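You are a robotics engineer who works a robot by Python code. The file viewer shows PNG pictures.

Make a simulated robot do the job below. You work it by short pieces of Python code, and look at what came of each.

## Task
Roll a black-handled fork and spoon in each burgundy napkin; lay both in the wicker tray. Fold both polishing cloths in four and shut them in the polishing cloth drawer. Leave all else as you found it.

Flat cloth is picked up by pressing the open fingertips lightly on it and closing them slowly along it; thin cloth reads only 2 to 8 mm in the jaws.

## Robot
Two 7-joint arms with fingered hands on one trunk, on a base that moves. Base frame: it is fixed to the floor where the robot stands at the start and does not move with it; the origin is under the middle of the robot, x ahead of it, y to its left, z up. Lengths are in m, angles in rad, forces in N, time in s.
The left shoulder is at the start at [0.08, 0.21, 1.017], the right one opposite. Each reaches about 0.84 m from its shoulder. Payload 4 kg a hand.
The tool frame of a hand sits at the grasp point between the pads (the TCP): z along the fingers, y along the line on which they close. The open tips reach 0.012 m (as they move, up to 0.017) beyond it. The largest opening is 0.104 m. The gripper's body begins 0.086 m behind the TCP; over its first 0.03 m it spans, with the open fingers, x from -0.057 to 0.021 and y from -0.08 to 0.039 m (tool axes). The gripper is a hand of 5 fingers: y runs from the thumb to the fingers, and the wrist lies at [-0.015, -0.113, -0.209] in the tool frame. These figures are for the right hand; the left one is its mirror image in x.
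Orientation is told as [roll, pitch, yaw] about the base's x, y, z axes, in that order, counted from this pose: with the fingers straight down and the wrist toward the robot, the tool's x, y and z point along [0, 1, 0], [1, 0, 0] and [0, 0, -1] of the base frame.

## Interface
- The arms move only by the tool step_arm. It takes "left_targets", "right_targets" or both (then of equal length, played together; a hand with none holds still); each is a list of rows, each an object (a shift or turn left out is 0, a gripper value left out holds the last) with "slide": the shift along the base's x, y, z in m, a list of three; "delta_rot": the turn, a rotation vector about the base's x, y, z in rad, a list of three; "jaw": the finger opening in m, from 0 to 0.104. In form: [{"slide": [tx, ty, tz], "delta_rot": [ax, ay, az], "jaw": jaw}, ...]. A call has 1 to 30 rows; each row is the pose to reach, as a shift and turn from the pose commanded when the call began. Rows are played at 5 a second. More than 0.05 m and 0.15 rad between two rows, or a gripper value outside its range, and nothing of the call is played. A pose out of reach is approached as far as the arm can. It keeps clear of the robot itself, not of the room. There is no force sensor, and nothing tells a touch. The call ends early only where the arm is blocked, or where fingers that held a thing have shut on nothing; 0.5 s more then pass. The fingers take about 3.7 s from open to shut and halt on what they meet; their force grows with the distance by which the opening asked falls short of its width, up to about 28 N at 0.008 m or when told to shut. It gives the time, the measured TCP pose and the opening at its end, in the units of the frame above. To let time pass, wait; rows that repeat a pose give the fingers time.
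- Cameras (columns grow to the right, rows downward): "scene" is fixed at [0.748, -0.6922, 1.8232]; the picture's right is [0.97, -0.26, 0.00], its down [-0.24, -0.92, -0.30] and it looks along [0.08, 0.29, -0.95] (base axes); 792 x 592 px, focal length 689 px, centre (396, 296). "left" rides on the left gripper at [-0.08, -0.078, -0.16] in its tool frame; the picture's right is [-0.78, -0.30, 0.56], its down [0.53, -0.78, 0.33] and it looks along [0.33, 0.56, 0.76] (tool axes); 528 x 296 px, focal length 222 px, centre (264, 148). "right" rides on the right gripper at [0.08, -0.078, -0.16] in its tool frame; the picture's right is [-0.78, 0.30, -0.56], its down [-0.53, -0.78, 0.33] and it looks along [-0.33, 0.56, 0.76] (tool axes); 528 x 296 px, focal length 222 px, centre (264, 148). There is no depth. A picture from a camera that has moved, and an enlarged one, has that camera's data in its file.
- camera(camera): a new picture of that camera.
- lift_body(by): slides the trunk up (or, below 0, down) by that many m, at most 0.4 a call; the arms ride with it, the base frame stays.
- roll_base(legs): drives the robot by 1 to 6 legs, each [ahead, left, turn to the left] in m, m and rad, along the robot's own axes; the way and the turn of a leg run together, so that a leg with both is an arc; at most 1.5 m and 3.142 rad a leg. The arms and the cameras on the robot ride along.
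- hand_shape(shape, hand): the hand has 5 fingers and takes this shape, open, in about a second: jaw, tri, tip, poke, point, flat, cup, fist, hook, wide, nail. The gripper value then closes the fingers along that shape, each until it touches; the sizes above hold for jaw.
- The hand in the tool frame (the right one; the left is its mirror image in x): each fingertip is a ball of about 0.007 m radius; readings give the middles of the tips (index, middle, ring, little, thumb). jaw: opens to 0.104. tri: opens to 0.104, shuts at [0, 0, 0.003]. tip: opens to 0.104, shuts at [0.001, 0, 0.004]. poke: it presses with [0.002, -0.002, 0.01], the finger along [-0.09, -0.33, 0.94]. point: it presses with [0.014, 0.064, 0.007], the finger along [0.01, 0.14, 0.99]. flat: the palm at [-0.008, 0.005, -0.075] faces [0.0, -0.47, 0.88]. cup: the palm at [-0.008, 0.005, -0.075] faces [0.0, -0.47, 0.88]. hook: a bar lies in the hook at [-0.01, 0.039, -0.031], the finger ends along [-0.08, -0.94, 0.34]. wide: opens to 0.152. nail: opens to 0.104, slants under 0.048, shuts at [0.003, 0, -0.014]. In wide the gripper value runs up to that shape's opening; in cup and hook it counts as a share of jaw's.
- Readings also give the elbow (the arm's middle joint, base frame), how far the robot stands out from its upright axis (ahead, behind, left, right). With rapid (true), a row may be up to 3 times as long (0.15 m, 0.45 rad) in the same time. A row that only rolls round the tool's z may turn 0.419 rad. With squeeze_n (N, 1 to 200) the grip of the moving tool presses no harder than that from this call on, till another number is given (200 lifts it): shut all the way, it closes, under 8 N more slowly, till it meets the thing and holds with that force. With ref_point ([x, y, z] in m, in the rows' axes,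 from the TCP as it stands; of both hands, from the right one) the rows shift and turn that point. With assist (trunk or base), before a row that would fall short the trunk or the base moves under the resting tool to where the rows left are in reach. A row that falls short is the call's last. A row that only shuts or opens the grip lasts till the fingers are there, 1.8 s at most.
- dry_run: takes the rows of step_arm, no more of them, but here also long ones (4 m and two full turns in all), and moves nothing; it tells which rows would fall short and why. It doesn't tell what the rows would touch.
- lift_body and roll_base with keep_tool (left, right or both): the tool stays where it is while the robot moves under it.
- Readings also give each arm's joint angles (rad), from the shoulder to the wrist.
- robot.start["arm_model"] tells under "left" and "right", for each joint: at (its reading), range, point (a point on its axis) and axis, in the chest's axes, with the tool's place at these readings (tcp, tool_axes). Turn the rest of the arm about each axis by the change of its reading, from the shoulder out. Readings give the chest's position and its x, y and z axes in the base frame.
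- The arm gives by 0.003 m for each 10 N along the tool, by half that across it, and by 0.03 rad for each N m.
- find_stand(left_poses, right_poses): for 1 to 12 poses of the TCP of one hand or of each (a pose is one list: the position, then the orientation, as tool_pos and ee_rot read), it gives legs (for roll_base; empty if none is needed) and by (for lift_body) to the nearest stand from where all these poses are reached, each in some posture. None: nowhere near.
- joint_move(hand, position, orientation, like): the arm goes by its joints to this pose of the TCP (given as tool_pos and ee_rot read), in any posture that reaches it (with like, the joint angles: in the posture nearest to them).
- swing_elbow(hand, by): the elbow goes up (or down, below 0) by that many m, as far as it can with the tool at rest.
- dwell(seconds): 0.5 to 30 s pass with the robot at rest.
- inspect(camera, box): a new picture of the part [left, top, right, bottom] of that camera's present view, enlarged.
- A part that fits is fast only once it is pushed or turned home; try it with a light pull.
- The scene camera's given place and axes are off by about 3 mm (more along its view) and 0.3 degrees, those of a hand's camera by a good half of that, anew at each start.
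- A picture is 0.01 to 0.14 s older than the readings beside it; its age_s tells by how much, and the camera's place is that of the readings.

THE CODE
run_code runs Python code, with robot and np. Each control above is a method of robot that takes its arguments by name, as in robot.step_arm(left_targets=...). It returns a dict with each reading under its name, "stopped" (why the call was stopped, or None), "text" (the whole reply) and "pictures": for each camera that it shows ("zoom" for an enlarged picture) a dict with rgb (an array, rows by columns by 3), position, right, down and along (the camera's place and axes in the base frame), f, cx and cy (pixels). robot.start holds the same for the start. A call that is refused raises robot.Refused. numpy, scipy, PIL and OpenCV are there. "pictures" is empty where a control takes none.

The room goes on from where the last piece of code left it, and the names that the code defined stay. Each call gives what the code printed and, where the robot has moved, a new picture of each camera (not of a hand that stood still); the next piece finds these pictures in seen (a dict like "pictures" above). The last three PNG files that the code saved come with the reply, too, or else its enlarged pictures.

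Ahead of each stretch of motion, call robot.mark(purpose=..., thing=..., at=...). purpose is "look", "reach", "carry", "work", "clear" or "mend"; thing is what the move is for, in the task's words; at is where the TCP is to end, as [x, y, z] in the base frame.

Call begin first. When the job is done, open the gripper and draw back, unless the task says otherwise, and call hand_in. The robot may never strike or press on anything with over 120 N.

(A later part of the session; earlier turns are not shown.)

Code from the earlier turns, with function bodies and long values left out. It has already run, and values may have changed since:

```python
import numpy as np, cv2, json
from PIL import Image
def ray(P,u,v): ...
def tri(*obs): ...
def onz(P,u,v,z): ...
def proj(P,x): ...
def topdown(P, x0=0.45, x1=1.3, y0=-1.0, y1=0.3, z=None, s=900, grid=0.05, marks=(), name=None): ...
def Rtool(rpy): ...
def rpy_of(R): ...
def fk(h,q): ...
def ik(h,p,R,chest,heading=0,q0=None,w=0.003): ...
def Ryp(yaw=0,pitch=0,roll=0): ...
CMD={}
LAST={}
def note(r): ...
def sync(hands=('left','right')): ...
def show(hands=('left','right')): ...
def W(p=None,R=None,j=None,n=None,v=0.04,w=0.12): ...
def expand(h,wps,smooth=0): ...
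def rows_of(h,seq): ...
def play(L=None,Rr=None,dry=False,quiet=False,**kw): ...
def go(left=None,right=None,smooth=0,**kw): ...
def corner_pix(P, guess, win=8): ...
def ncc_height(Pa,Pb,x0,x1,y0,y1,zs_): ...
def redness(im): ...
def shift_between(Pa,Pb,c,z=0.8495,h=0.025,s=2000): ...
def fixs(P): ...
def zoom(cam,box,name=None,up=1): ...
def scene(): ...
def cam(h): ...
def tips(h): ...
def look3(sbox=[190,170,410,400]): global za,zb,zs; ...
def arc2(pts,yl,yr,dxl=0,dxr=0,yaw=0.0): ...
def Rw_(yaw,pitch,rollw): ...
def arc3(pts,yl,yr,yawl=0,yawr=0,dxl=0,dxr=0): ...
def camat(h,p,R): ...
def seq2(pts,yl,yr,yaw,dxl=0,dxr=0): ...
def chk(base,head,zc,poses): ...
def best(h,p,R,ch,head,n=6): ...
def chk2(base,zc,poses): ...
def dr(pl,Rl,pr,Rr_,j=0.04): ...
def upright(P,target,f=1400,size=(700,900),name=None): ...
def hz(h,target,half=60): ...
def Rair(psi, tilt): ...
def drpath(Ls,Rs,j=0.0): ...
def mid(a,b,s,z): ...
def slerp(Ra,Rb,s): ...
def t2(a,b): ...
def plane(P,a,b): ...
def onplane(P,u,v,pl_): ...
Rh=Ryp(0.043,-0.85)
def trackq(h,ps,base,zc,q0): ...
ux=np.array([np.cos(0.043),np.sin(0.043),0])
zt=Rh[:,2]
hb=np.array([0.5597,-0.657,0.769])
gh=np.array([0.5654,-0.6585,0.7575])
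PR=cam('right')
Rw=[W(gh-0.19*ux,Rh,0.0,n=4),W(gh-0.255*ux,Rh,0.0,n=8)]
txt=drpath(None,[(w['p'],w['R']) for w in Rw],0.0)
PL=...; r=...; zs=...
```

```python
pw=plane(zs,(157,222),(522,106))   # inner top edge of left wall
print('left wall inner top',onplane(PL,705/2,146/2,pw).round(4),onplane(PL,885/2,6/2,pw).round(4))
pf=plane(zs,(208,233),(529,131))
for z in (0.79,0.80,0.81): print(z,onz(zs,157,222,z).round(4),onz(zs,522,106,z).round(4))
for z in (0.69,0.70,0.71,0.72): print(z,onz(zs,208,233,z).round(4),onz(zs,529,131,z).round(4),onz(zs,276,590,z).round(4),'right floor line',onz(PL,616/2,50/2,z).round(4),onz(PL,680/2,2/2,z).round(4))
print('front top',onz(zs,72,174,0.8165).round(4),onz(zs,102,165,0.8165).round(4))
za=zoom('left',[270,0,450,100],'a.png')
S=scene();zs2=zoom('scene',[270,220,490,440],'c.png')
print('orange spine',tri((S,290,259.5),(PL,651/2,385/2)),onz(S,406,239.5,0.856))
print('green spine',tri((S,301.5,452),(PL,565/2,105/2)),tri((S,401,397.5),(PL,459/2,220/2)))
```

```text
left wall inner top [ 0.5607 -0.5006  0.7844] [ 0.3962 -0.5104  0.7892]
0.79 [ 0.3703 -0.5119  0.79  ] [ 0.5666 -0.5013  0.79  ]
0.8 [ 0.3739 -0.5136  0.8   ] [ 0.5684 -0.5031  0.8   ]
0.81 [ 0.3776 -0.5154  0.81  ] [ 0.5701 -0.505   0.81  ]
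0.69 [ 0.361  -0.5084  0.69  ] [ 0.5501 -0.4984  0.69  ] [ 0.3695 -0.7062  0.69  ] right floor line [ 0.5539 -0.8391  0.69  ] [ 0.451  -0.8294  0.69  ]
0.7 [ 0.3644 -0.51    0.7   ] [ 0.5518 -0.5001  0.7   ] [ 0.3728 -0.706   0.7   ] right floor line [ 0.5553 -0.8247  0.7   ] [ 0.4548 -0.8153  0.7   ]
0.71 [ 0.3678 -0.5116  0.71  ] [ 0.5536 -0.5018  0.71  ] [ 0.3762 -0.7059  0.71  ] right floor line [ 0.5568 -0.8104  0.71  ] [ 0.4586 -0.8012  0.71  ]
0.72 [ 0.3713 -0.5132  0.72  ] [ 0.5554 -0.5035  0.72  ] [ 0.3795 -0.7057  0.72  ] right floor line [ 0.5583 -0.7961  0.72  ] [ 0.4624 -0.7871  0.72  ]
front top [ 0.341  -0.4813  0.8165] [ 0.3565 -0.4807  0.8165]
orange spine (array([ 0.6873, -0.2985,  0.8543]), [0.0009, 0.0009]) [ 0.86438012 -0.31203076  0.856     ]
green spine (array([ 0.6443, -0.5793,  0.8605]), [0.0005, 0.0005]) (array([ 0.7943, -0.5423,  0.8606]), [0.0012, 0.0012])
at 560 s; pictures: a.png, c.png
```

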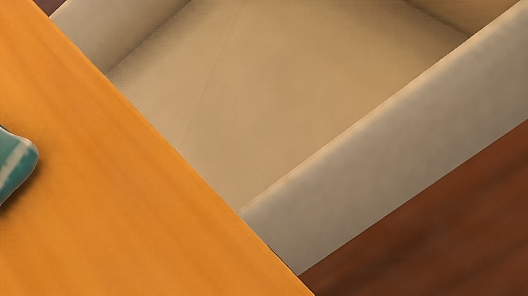

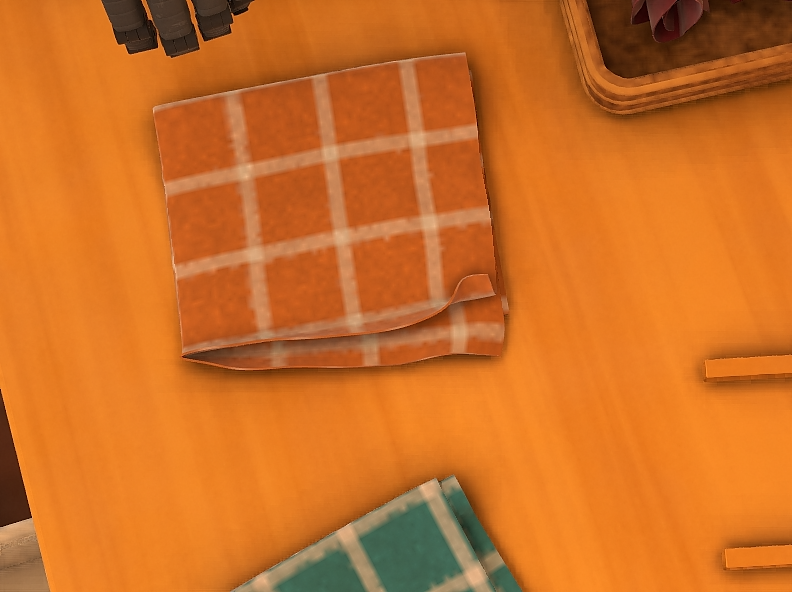

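```python
YO=-np.pi/2-0.076;YD=-np.pi/2+0.043
no=np.array([np.cos(YO),np.sin(YO),0])
sp=np.array([0.7745,-0.3052,0]);po=sp-0.010*no+0.026*no+[0,0,0.862];print(po)
Ro=Ryp(YO,-0.115)
Ls=[(po+[0,0,0.03],Ro),(po,Ro),(po+[0,-0.1,0.2],Ryp(YO,-0.1)),((0.55,-0.6,1.06),Ryp(YD,-0.1)),((0.483,-0.80,1.0),Ryp(YD,-0.1)),((0.483,-0.80,0.87),Ryp(YD,-0.1)),((0.485,-0.675,0.725),Ryp(YD,-0.15)),((0.485,-0.55,0.73),Ryp(YD,0.25))]
print(drpath(Ls,None,0.0))
for a in trackq('left',Ls,(0.0938,-0.3249,-0.589),1.208,LAST['left_joint angles']): print(round(a[0],2),a[1].round(2),a[2][3].round(2))
```

```text
[ 0.77328517 -0.32115381  0.862     ]
every row is in reach
left fingertips at the last pose, as now bent (base frame): [[0.48, -0.575, 0.719], [0.497, -0.575, 0.719], [0.514, -0.575, 0.722], [0.529, -0.58, 0.733], [0.485, -0.522, 0.733]]
0.44 [ 0.86  1.02 -0.69  0.81  1.33 -1.56 -1.4 ] [ 0.51 -0.11  1.04]
0.49 [ 0.85  0.99 -0.7   0.75  1.32 -1.51 -1.46] [ 0.51 -0.12  1.03]
0.36 [ 0.65  1.33 -0.65  0.83  1.38 -1.65 -1.02] [ 0.56 -0.16  1.12]
0.49 [ 0.34  1.09 -0.78  1.57  1.03 -1.52 -0.12] [ 0.53 -0.24  1.06]
0.88 [-0.21  1.23 -0.86  0.92  0.88 -1.12 -0.05] [ 0.48 -0.38  1.1 ]
0.75 [-0.24  1.04 -0.9   0.78  0.84 -0.85 -0.15] [ 0.46 -0.37  1.05]
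1.02 [ 0.14  0.56 -1.    1.06  0.76 -0.64 -0.41] [ 0.42 -0.24  0.95]
0.81 [ 0.38  0.5  -1.1   1.34  0.55 -1.2  -0.29] [ 0.41 -0.2   0.94]
at 560 s; pictures: scene
```

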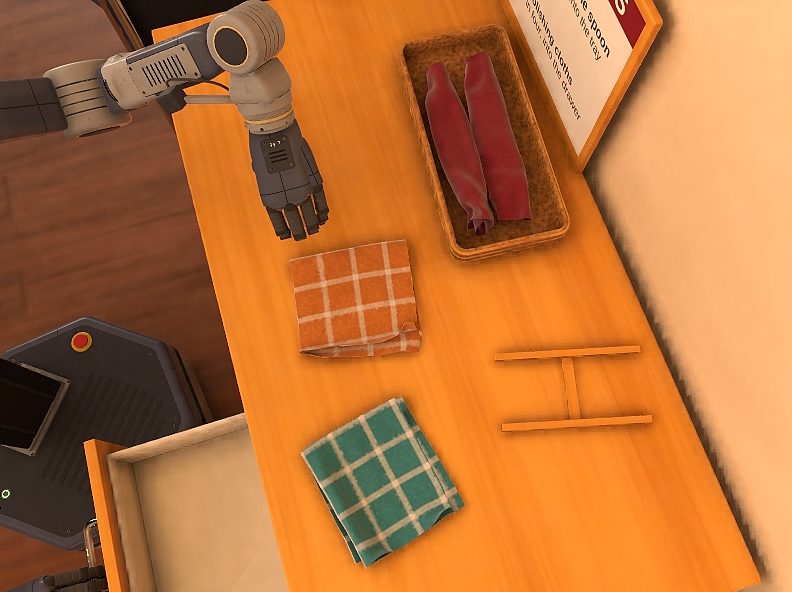

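```python
robot.mark(purpose='reach',thing='orange polishing cloth: spine of the folded cloth',at=list(map(float,po)))
r=go([W(po+[-0.005,0.005,0.04],Ro,0.038,n=4),W(po+[0,0,0.009],Ro,0.038,n=2),W(po,Ro,0.038,n=2)],None)
print(tips('left'))
za=zoom('left',[230,60,450,260],'b.png',2)
if not r['stopped']:
    r=go([W(po+0.010*no+[0,0,-0.0005],Ryp(YO,-0.17),0.0,n=10),W(None,None,0.0,n=2)],None,squeeze_n=12)
    print(tips('left'))
    za=zoom('left',[230,60,450,260],'a.png',2);zs=zoom('scene',[270,200,450,380],'c.png')
```

```text
t 562.1 stopped None
left [ 0.7753 -0.322   0.8652] [ 0.004 -0.11  -1.648] gap 0.0385 err mm [ 2.  -0.8  3.2] elbow [0.506, -0.119, 1.029]
[[ 0.7671 -0.3479  0.8643]
 [ 0.7842 -0.3498  0.8643]
 [ 0.8013 -0.3508  0.8686]
 [ 0.816  -0.3527  0.8806]
 [ 0.7773 -0.2962  0.8584]]
t 565.0 stopped None
left [ 0.7735 -0.3318  0.8621] [ 0.002 -0.171 -1.648] gap 0.0106 err mm [ 1.  -0.7  0.6] elbow [0.503, -0.123, 1.024]
[[ 0.7672 -0.341   0.8611]
 [ 0.7837 -0.3429  0.8604]
 [ 0.8009 -0.3409  0.8629]
 [ 0.8164 -0.3427  0.8754]
 [ 0.7733 -0.3244  0.8595]]
at 565 s; pictures: scene, left, b.png, a.png, c.png
```

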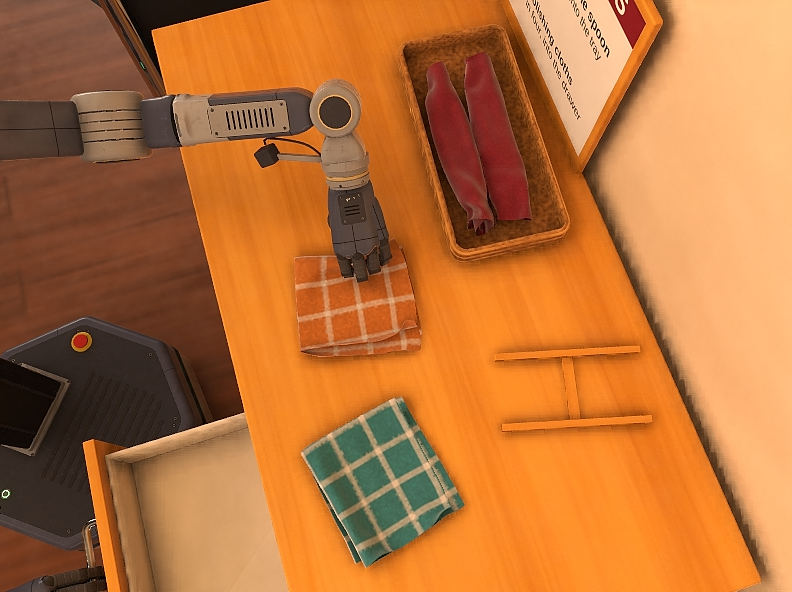

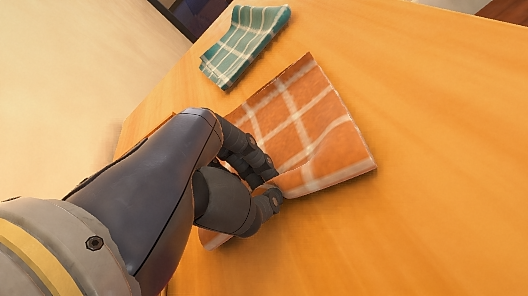

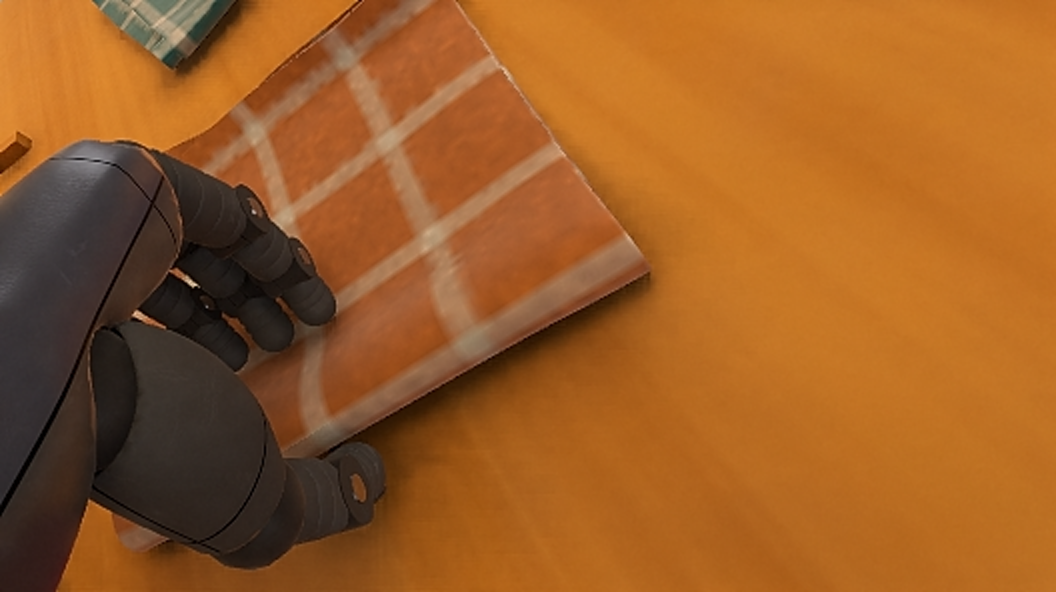

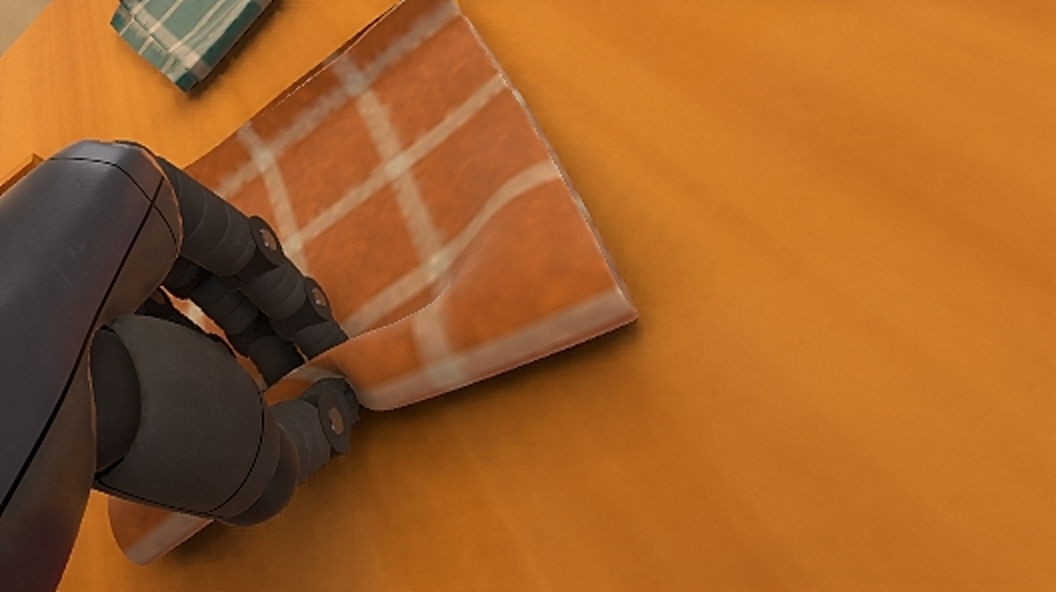

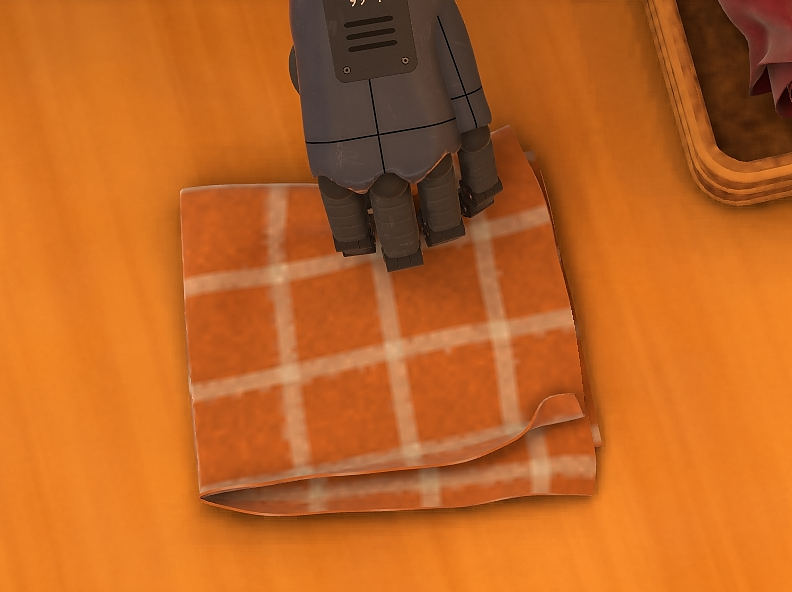

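```python
robot.mark(purpose='carry',thing='orange polishing cloth: into the drawer',at=[0.485,-0.68,0.725])
p0=CMD['left']['p'].copy();Rc=Ryp(YO,-0.17)
Lw=[W(p0+0.003*no+[0,0,0.012],Rc,0.0,n=2),W(p0+0.02*no+[0,0,0.045],Rc,0.0,n=2),W(p0+0.06*no+[0,0,0.10],Ryp(YO,-0.13),0.0,n=3),W(p0+0.10*no+[0,0,0.155],Ryp(YO,-0.1),0.0,n=3),W((0.745,-0.455,1.055),Ryp(YO+0.03,-0.08),0.0,n=3)]
r=go(Lw,None,squeeze_n=12)
za=zoom('left',[200,100,528,296],'a.png',2);zs=zoom('scene',[250,220,450,400],'c.png')
```

```text
t 568.6 stopped None
left [ 0.7457 -0.4557  1.0534] [ 0.    -0.08  -1.614] gap 0.0094 err mm [ 0.7 -0.7 -1.6] elbow [0.556, -0.169, 1.102]
at 571 s; pictures: scene, left, a.png, c.png
```

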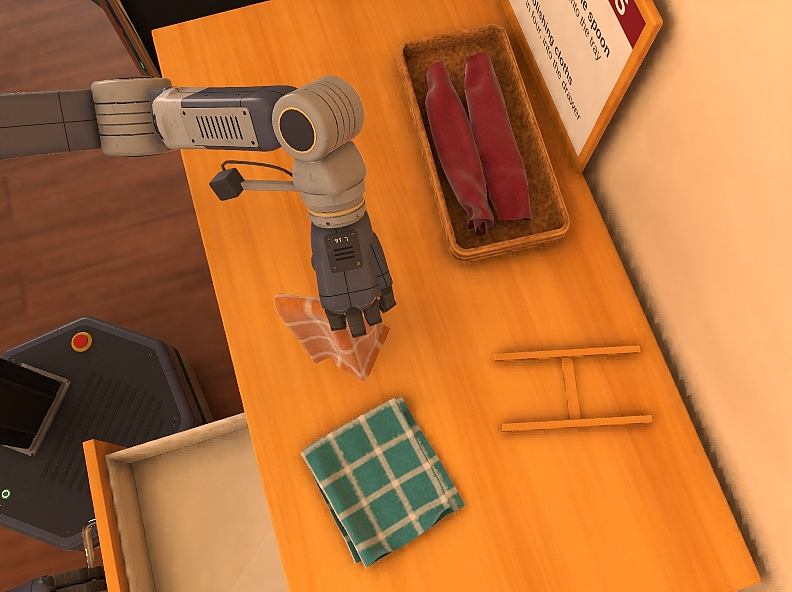

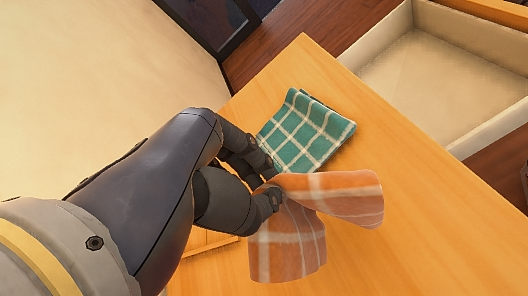

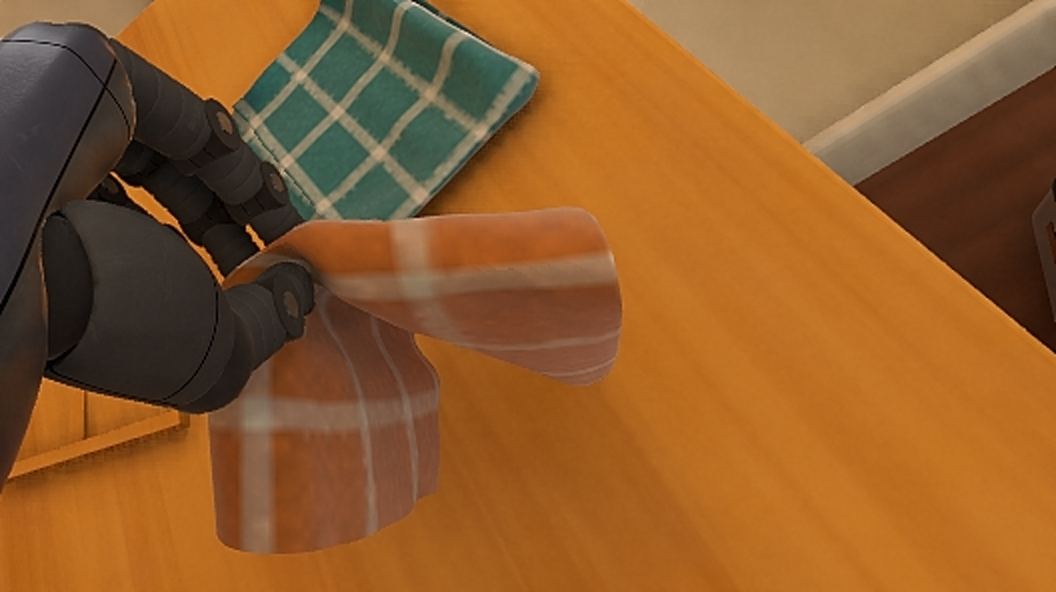

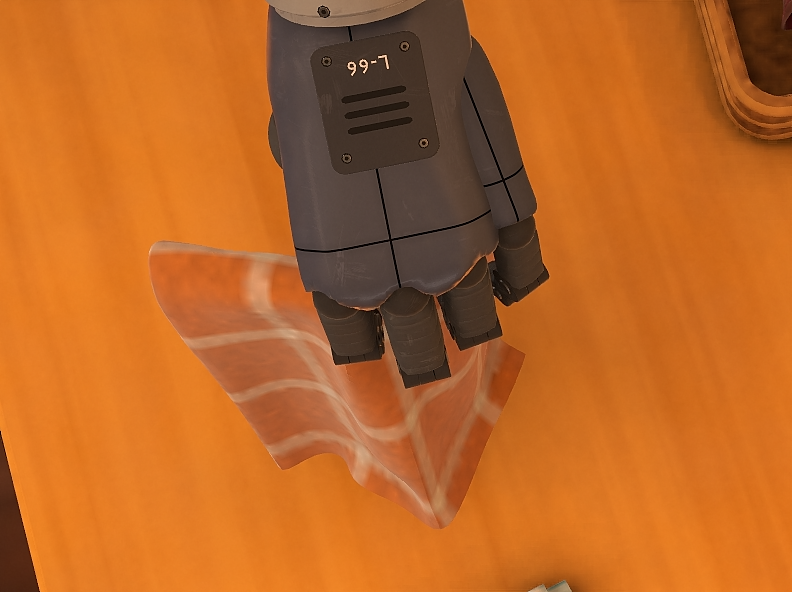

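```python
za=zoom('left',[200,100,528,296],'a.png',2);zs=zoom('scene',[250,250,410,400],'c.png')
print(tips('left'))
```

```text
[[ 0.7397 -0.465   1.0516]
 [ 0.7566 -0.4659  1.0516]
 [ 0.773  -0.4623  1.0541]
 [ 0.7879 -0.4641  1.0664]
 [ 0.7452 -0.4481  1.0515]]
at 571 s; pictures: a.png, c.png
```

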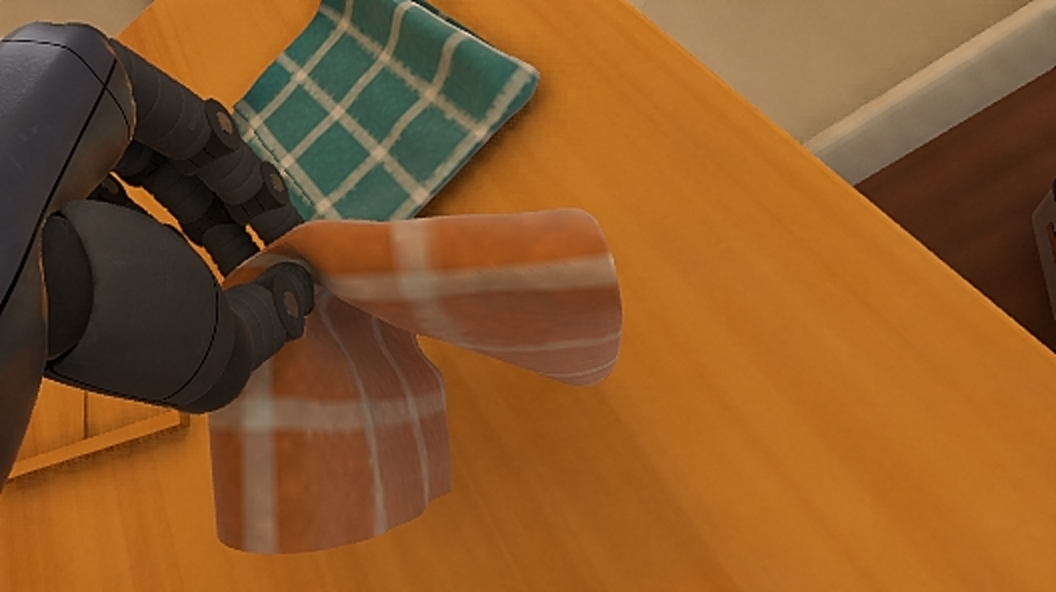

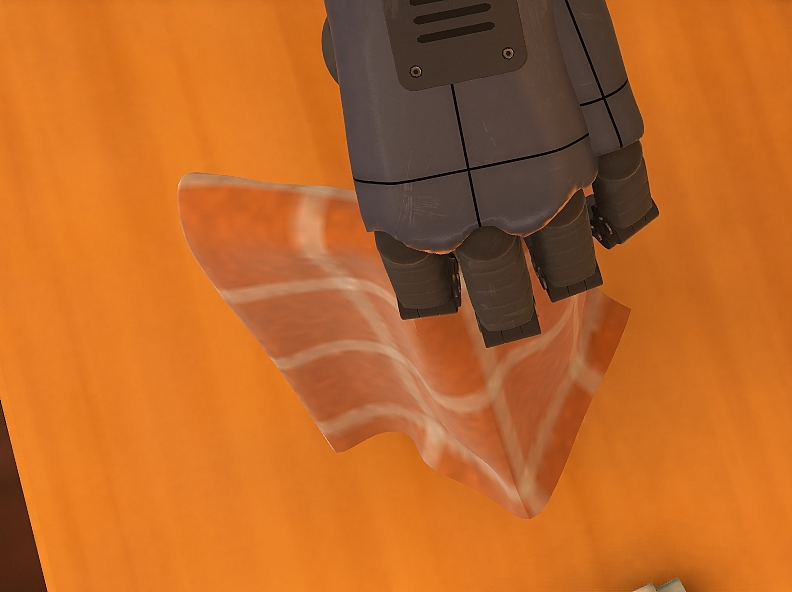

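```python
def t3(s_,a): return tri((zs,*s_),(za,a[0]/2,a[1]/2))
print('near spine corner',t3((190,177),(611,265)))
print('near stripe x spine',t3((310,190),(420,283)))
print('near bottom',t3((337,452),(585,384)))
print('far bottom',t3((630,308),(448,490)))
print('ridge bottom',[onz(zs,528,517,z).round(3) for z in (0.9,0.92,0.94)])
o,dd=ray(za,260/2,552/2)
tcp=np.array(LAST['left_tool_pos'])
for t in np.arange(0.14,0.26,0.01):
    q=o+t*dd;print(round(t,2),(q-tcp).round(3),round(np.linalg.norm(q-tcp),3))
```

```text
near spine corner (array([ 0.6734, -0.4142,  1.0413]), [0.0031, 0.0031])
near stripe x spine (array([ 0.7102, -0.4303,  1.0499]), [0.0009, 0.0009])
near bottom (array([ 0.7015, -0.4482,  0.8141]), [0.0162, 0.0162])
far bottom (array([ 0.8085, -0.427 ,  0.8107]), [0.001, 0.001])
ridge bottom [array([ 0.75 , -0.513,  0.9  ]), array([ 0.75 , -0.517,  0.92 ]), array([ 0.75 , -0.521,  0.94 ])]
0.14 [0.001 0.071 0.039] 0.081
0.15 [0.007 0.07  0.031] 0.076
0.16 [0.012 0.068 0.022] 0.073
0.17 [0.018 0.066 0.014] 0.07
0.18 [0.023 0.065 0.006] 0.069
0.19 [ 0.029  0.063 -0.002] 0.07
0.2 [ 0.035  0.062 -0.01 ] 0.071
0.21 [ 0.04   0.06  -0.018] 0.074
0.22 [ 0.046  0.058 -0.027] 0.079
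0.23 [ 0.051  0.057 -0.035] 0.084
0.24 [ 0.057  0.055 -0.043] 0.09
0.25 [ 0.062  0.053 -0.051] 0.097
at 571 s; pictures: none, as the robot has not moved
```

```python
uy=np.array([-ux[1],ux[0],0])
def dp(y,z,dx=0): return np.array([0.474+dx-(y+0.55)*0.043,y,z])
RD=lambda p: Ryp(YD,p)
Lw=[W((0.56,-0.42,1.05),Ryp(-1.56,-0.05),0.0,n=6),W(dp(-0.405,1.0,0.012),RD(0.0),0.0,n=3),W(dp(-0.41,0.90),RD(0.1),0.0,n=4),W(dp(-0.45,0.868),RD(0.15),0.0,n=3),W(dp(-0.52,0.852),RD(0.2),0.0,n=4),W(dp(-0.575,0.825),RD(0.2),0.0,n=4)]
txt=drpath([(w['p'],w['R']) for w in Lw]+[(dp(-0.665,0.73),RD(0.1))],None,0.0);print(txt)
if txt.startswith('every row'):
    robot.mark(purpose='carry',thing='orange polishing cloth: into the drawer',at=list(map(float,dp(-0.665,0.73))))
    r=go(Lw,None,smooth=1,squeeze_n=12)
    za=zoom('left',[200,100,528,296],'a.png',2);zs=zoom('scene',[70,360,300,560],'c.png')
```

```text
every row is in reach
left fingertips at the last pose, as now bent (base frame): [[0.473, -0.674, 0.725], [0.49, -0.673, 0.725], [0.507, -0.67, 0.728], [0.522, -0.672, 0.74], [0.478, -0.658, 0.729]]
t 576.6 stopped None
left [ 0.4741 -0.5757  0.8243] [ 0.002  0.201 -1.529] gap 0.0079 err mm [-1.  -0.7 -0.7] elbow [0.458, -0.216, 0.971]
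at 578 s; pictures: scene, left, a.png, c.png
```

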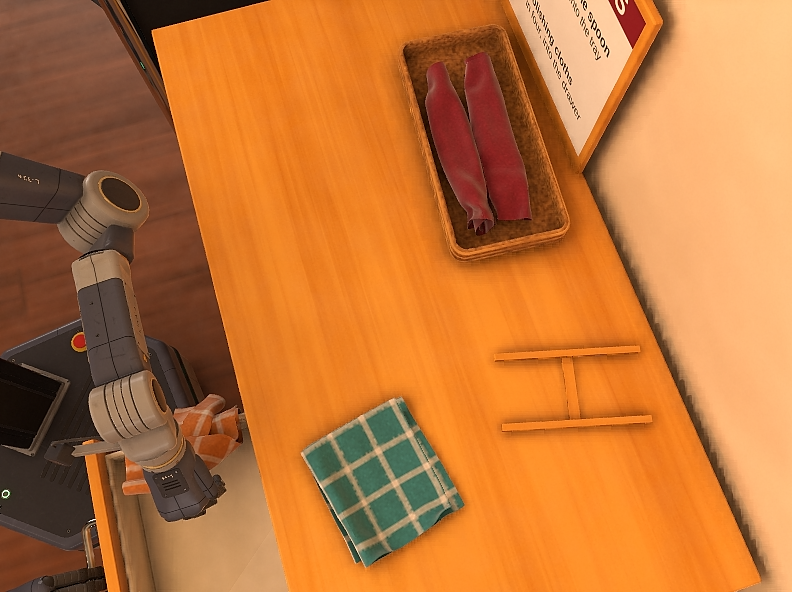

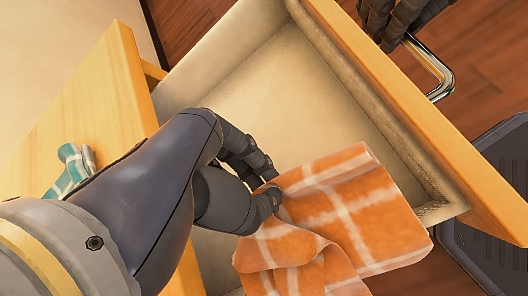

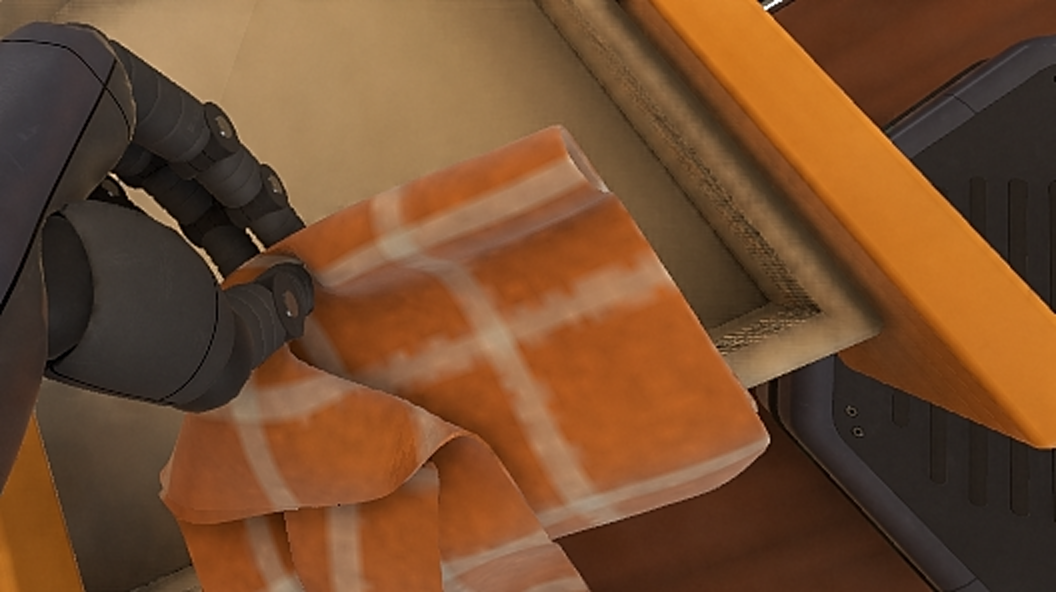

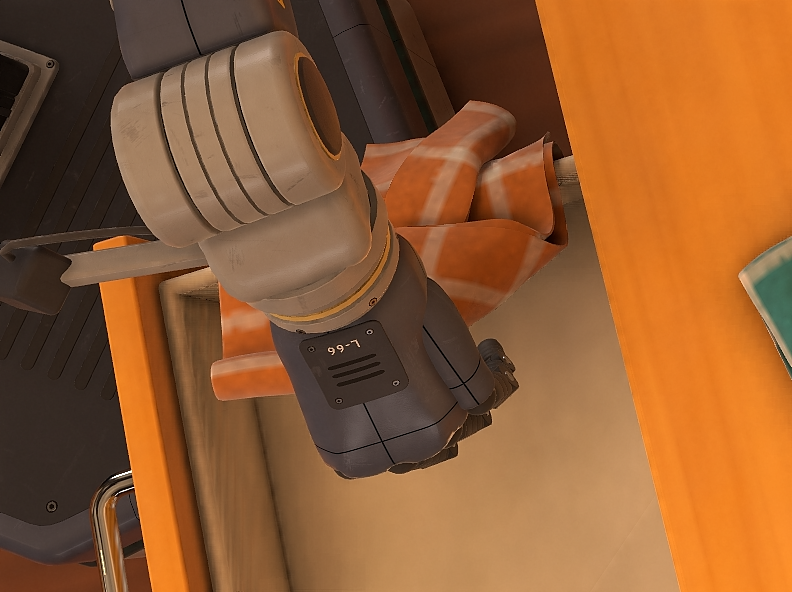

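```python
PL=cam('left')
for z in (0.69,0.70,0.705,0.71,0.72):
    s=(z-0.69)/0.03
    print(z,'left cam',onz(za,770/2,302/2,z).round(4),'scene',np.round([0.361+s*0.0103,-0.5084-s*0.0048],4))
zz=zoom('left',[200,0,400,112],'b.png',2)
YLd=-np.pi/2+0.043;YRd=np.pi/2+0.043;YG=0.24
Ls=[((0.775,-0.562,0.865),Ryp(-np.pi/2+YG,0)),((0.70,-0.6,1.05),Ryp(YLd,0)),((0.52,-0.55,1.03),Ryp(YLd,0)),((0.52,-0.56,0.86),Ryp(YLd,0)),((0.525,-0.78,0.86),Ryp(YLd,0)),((0.525,-0.74,0.725),Ryp(YLd,0)),((0.52,-0.6,0.725),Ryp(YLd,0))]
Rs=[((0.672,-0.588,0.865),Ryp(np.pi/2+YG,0)),((0.60,-0.6,1.05),Ryp(YRd,0)),((0.415,-0.55,1.03),Ryp(YRd,0)),((0.415,-0.56,0.86),Ryp(YRd,0)),((0.42,-0.78,0.86),Ryp(YRd,0)),((0.42,-0.74,0.725),Ryp(YRd,0)),((0.415,-0.6,0.725),Ryp(YRd,0))]
res=[]
for bx in (0.1,0.16,0.22):
  for by in (-0.5,-0.58,-0.66):
    for hd in (-0.3,0.0,0.3):
      for zc in (1.21,):
        a=trackq('right',Rs,(bx,by,hd),zc,[0.6,0.9,-1.4,1.5,1.3,-1.1,-0.9]);b_=trackq('left',Ls,(bx,by,hd),zc,[0.5,0.9,-1.3,1.3,1.3,-1.1,-0.8])
        res.append((min(min(x[0] for x in a),min(x[0] for x in b_)),bx,by,hd,zc,min(x[0] for x in a),min(x[0] for x in b_)))
res.sort(key=lambda t:-t[0])
for x in res[:10]: print(np.round(x,2))
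```

```text
0.69 left cam [ 0.3601 -0.5106  0.69  ] scene [ 0.361  -0.5084]
0.7 left cam [ 0.3611 -0.5113  0.7   ] scene [ 0.3644 -0.51  ]
0.705 left cam [ 0.3617 -0.5117  0.705 ] scene [ 0.3661 -0.5108]
0.71 left cam [ 0.3622 -0.5121  0.71  ] scene [ 0.3679 -0.5116]
0.72 left cam [ 0.3632 -0.5129  0.72  ] scene [ 0.3713 -0.5132]
[ 0.42  0.16 -0.5  -0.3   1.21  0.42  0.45]
[ 0.27  0.22 -0.5  -0.3   1.21  0.27  0.27]
[ 0.24  0.16 -0.66  0.    1.21  0.24  0.41]
[ 0.19  0.16 -0.58  0.    1.21  0.19  0.53]
[ 0.17  0.16 -0.58 -0.3   1.21  0.5   0.17]
[ 0.16  0.22 -0.58 -0.3   1.21  0.28  0.16]
[ 0.04  0.16 -0.5   0.    1.21  0.04  0.53]
[ 0.02  0.22 -0.66 -0.3   1.21  0.26  0.02]
[ 0.02  0.22 -0.58  0.    1.21  0.02  0.39]
[-0.08  0.1  -0.66  0.    1.21  0.37 -0.08]
at 578 s; pictures: b.png
```

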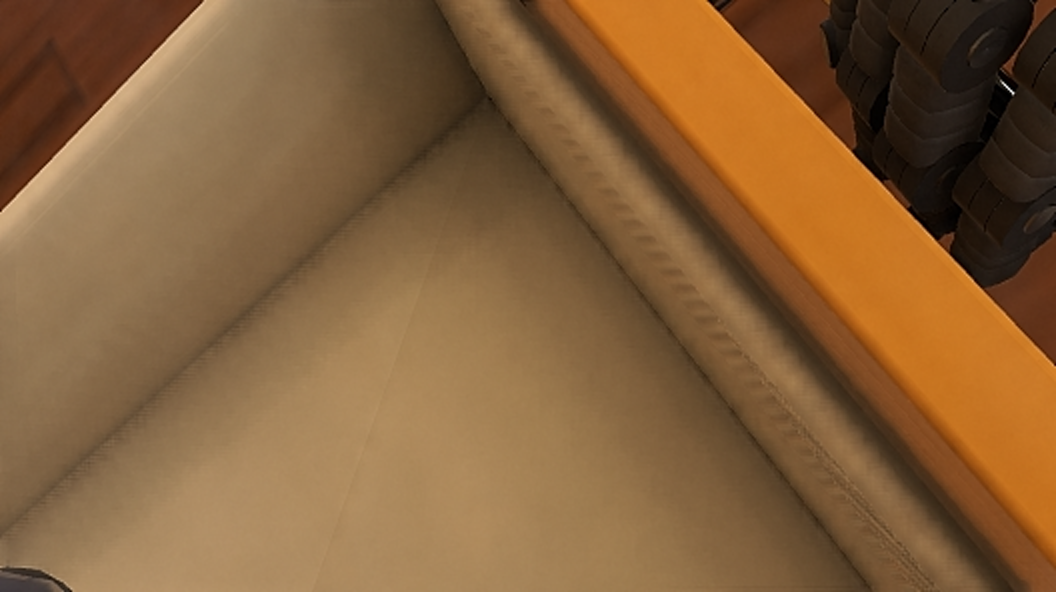

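```python
for z in (0.69,0.70,0.71): print(z,onz(zz,2/2,536/2,z).round(4),onz(zz,487/2,97/2,z).round(4))
Lw=[W(dp(-0.62,0.795,0.012),RD(0.15),0.0,n=3),W(dp(-0.665,0.758,0.02),RD(0.08),0.0,n=3),W(dp(-0.70,0.735,0.012),RD(0.0),0.0,n=3),W(dp(-0.72,0.728,0.0),RD(0.0),0.0,n=2)]
r=go(Lw,None,smooth=1,squeeze_n=12)
za=zoom('left',[200,100,528,296],'a.png',2);zs=zoom('scene',[90,420,320,592],'c.png')
```

```text
0.69 [ 0.6051 -0.8334  0.69  ] [ 0.3766 -0.8442  0.69  ]
0.7 [ 0.5982 -0.8236  0.7   ] [ 0.3771 -0.8341  0.7   ]
0.71 [ 0.5912 -0.8138  0.71  ] [ 0.3776 -0.824   0.71  ]
t 580.4 stopped None
left [ 0.4805 -0.7211  0.7273] [ 0.002 -0.002 -1.529] gap 0.0076 err mm [-0.8 -1.1 -0.7] elbow [0.446, -0.312, 0.991]
at 580 s; pictures: scene, left, a.png, c.png
```

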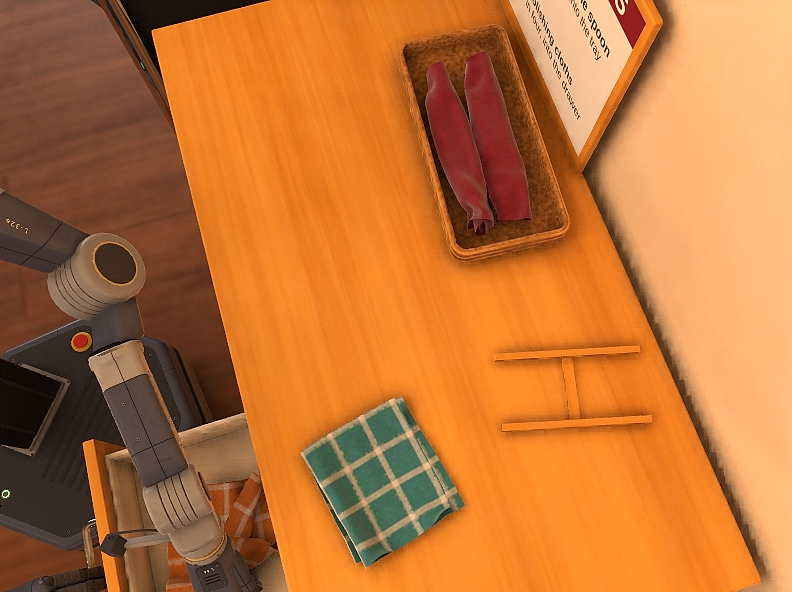

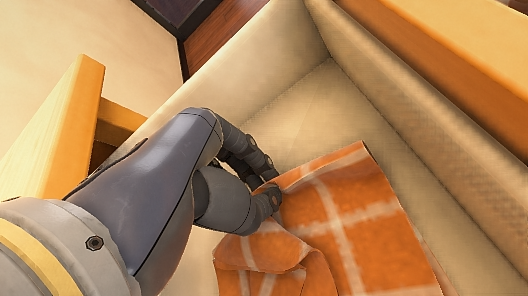

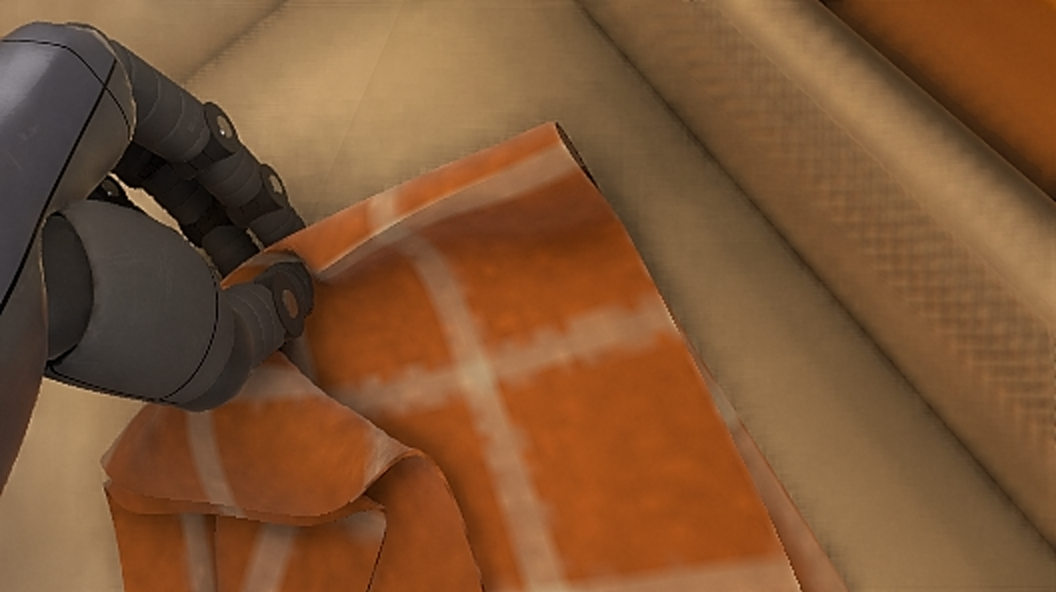

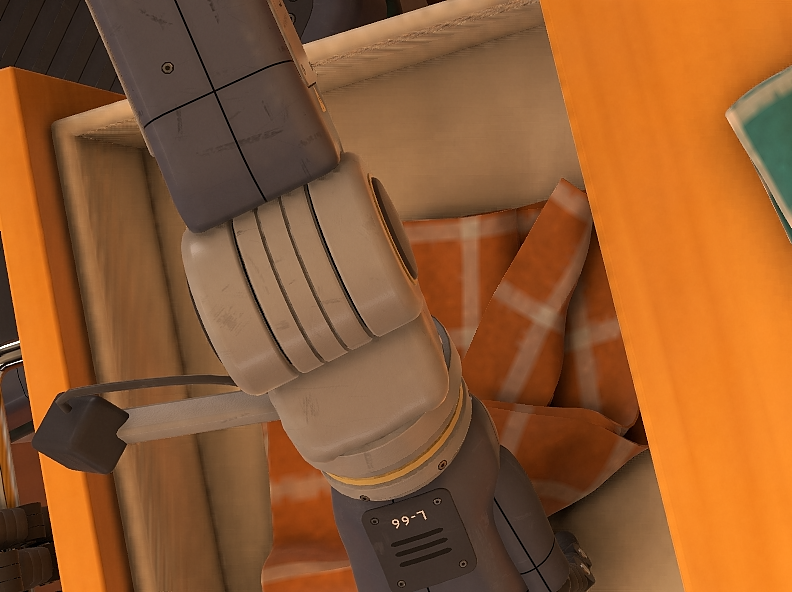

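```python
robot.mark(purpose='clear',thing='orange polishing cloth',at=list(map(float,dp(-0.62,0.95))))
Lw=[W(dp(-0.722,0.7265),RD(-0.05),0.024,n=4),W(dp(-0.752,0.7255),RD(-0.05),0.024,n=3),W(dp(-0.755,0.755),RD(-0.05),0.03,n=2),W(dp(-0.72,0.85),RD(0.0),0.04,n=3),W(dp(-0.60,0.94,0.03),RD(0.0),0.04,n=4)]
r=go(Lw,None,smooth=0,squeeze_n=12)
za=zoom('left',[230,0,528,220],'a.png',2);zs=zoom('scene',[90,420,320,592],'c.png')
```

```text
t 584.1 stopped None
left [ 0.5061 -0.6005  0.939 ] [-0.002  0.    -1.526] gap 0.0409 err mm [-0.  -0.5 -1. ] elbow [0.497, -0.222, 1.006]
at 584 s; pictures: scene, left, a.png, c.png
```

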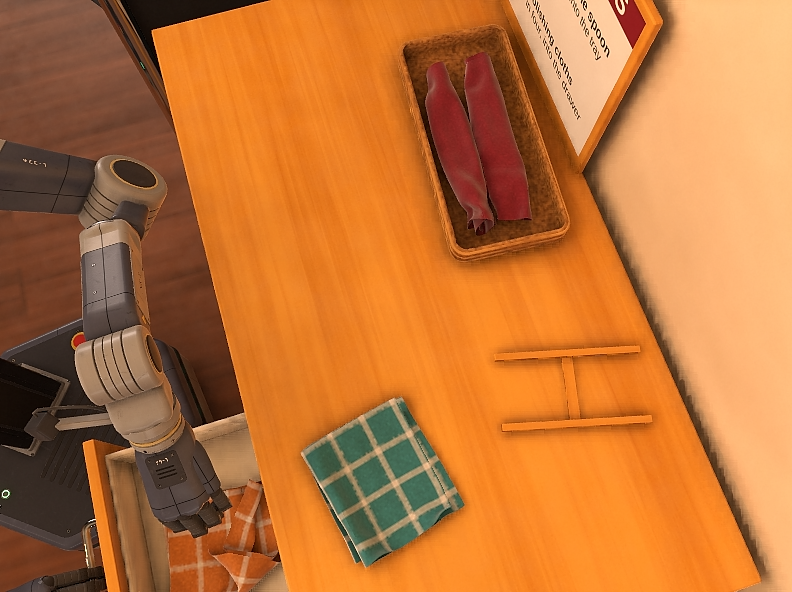

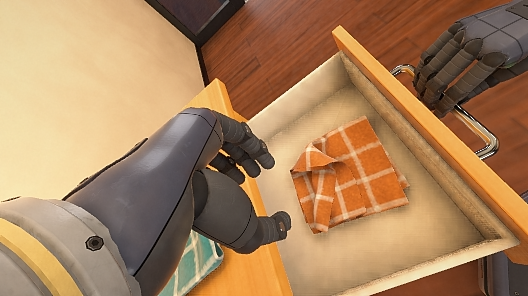

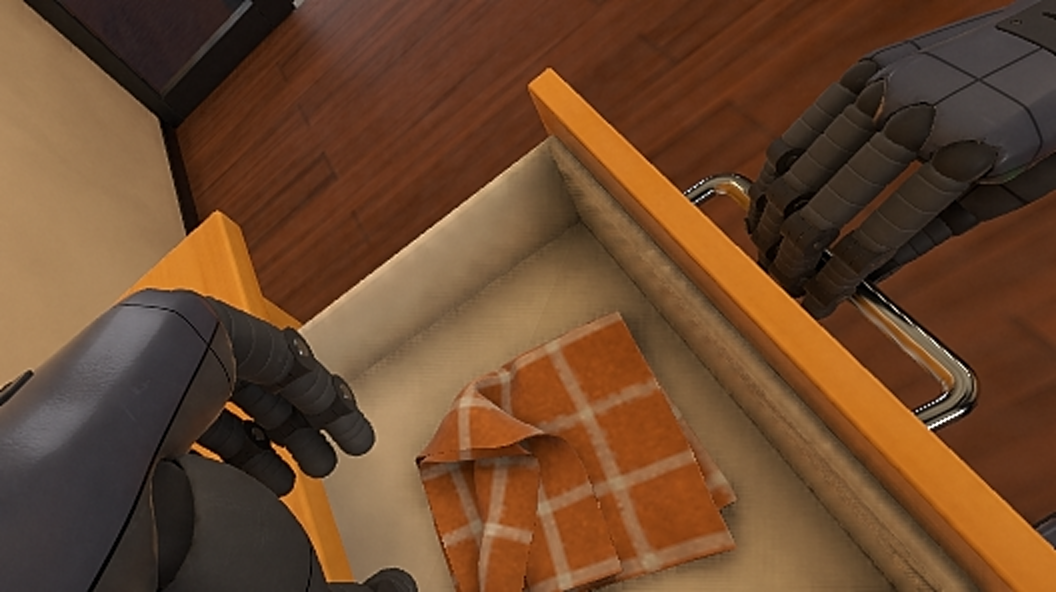

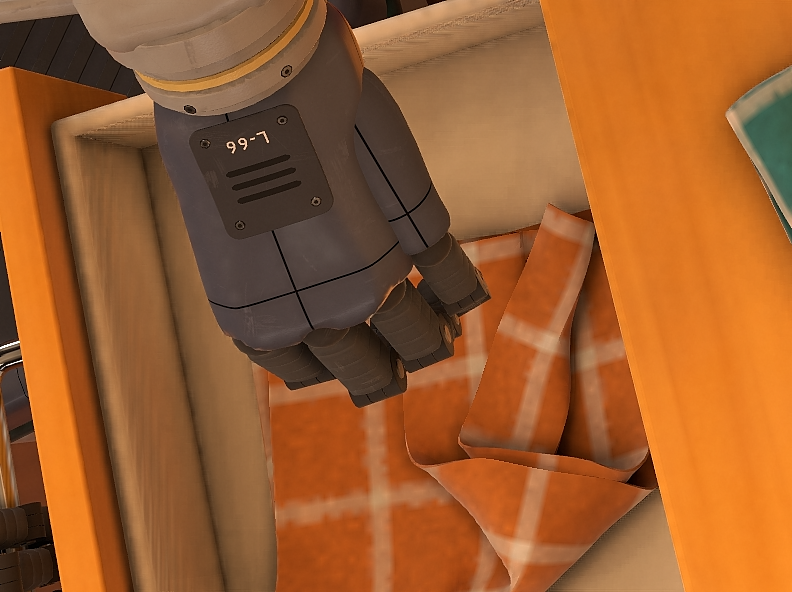

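```python
za=zoom('left',[270,105,430,245],'a.png',2)
topdown(za,0.37,0.62,-0.80,-0.54,0.712,3400,name='td.png')
zs=zoom('scene',[190,470,300,592],'c.png')
```

```text
at 584 s; pictures: a.png, td.png, c.png
```

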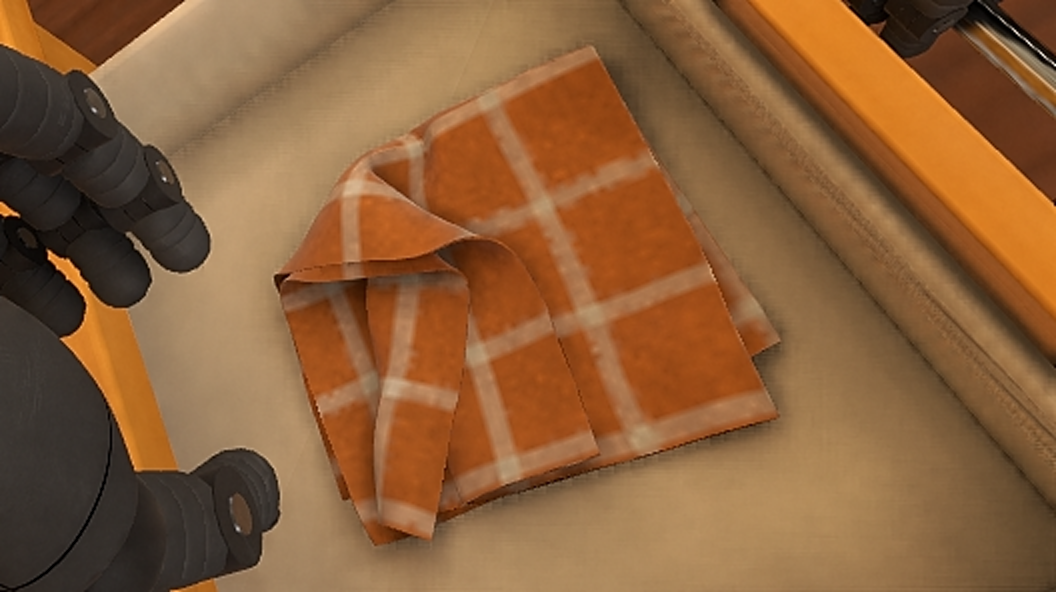

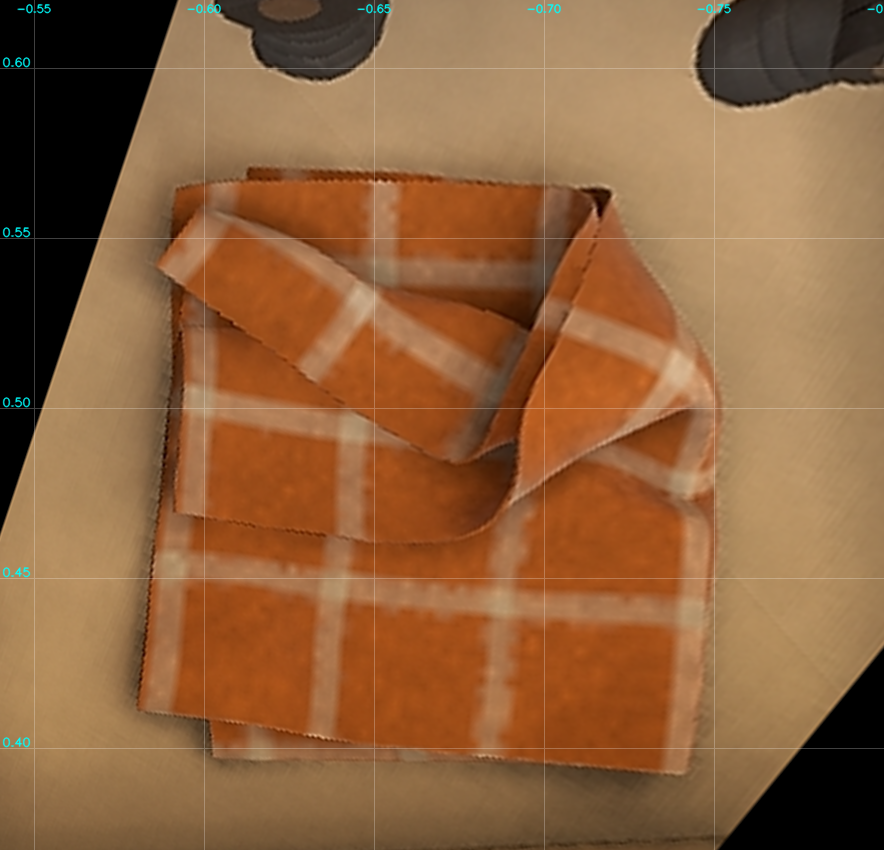

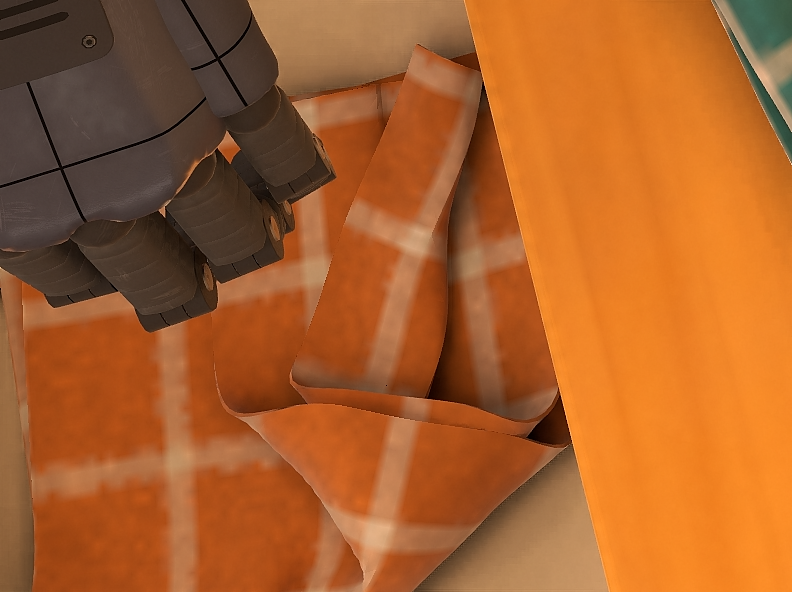

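```python
def t3(s_,a): return tri((zs,*s_),(za,a[0]/2,a[1]/2))
for nm,s_,a in (('L1 vertex',(245,416),(470,238)),('L1 edge low',(218,385),(512,252)),('L2 vertex',(292,378),(465,280)),('L2 stripe end',(350,210),(455,400)),('L2 corner',(419,45),(431,540)),('L1 stripe end',(408,422),(352,262)),('tri crossing',(380,533),(352,190)),('flat crossing',(180,470),(540,208)),('far spine corner',(566,445),(276,275)),('L1 flap crossing',(316,268),(478,353))):
    print(nm,t3(s_,a))
```

```text
L1 vertex (array([ 0.4724, -0.6794,  0.7349]), [0.0012, 0.0012])
L1 edge low (array([ 0.4626, -0.6691,  0.7251]), [0.0024, 0.0024])
L2 vertex (array([ 0.4843, -0.6718,  0.717 ]), [0.0008, 0.0008])
L2 stripe end (array([ 0.5102, -0.6283,  0.7158]), [0.002, 0.002])
L2 corner (array([ 0.5416, -0.584 ,  0.7154]), [0.0015, 0.0015])
L1 stripe end (array([ 0.5205, -0.6939,  0.7366]), [0.0014, 0.0014])
tri crossing (array([ 0.5069, -0.7225,  0.7398]), [0.0014, 0.0014])
flat crossing (array([ 0.4442, -0.6888,  0.7082]), [0.0001, 0.0001])
far spine corner (array([ 0.5619, -0.7139,  0.7191]), [0.0026, 0.0026])
L1 flap crossing (array([ 0.495 , -0.6427,  0.7104]), [0.0025, 0.0025])
at 584 s; pictures: none, as the robot has not moved
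```

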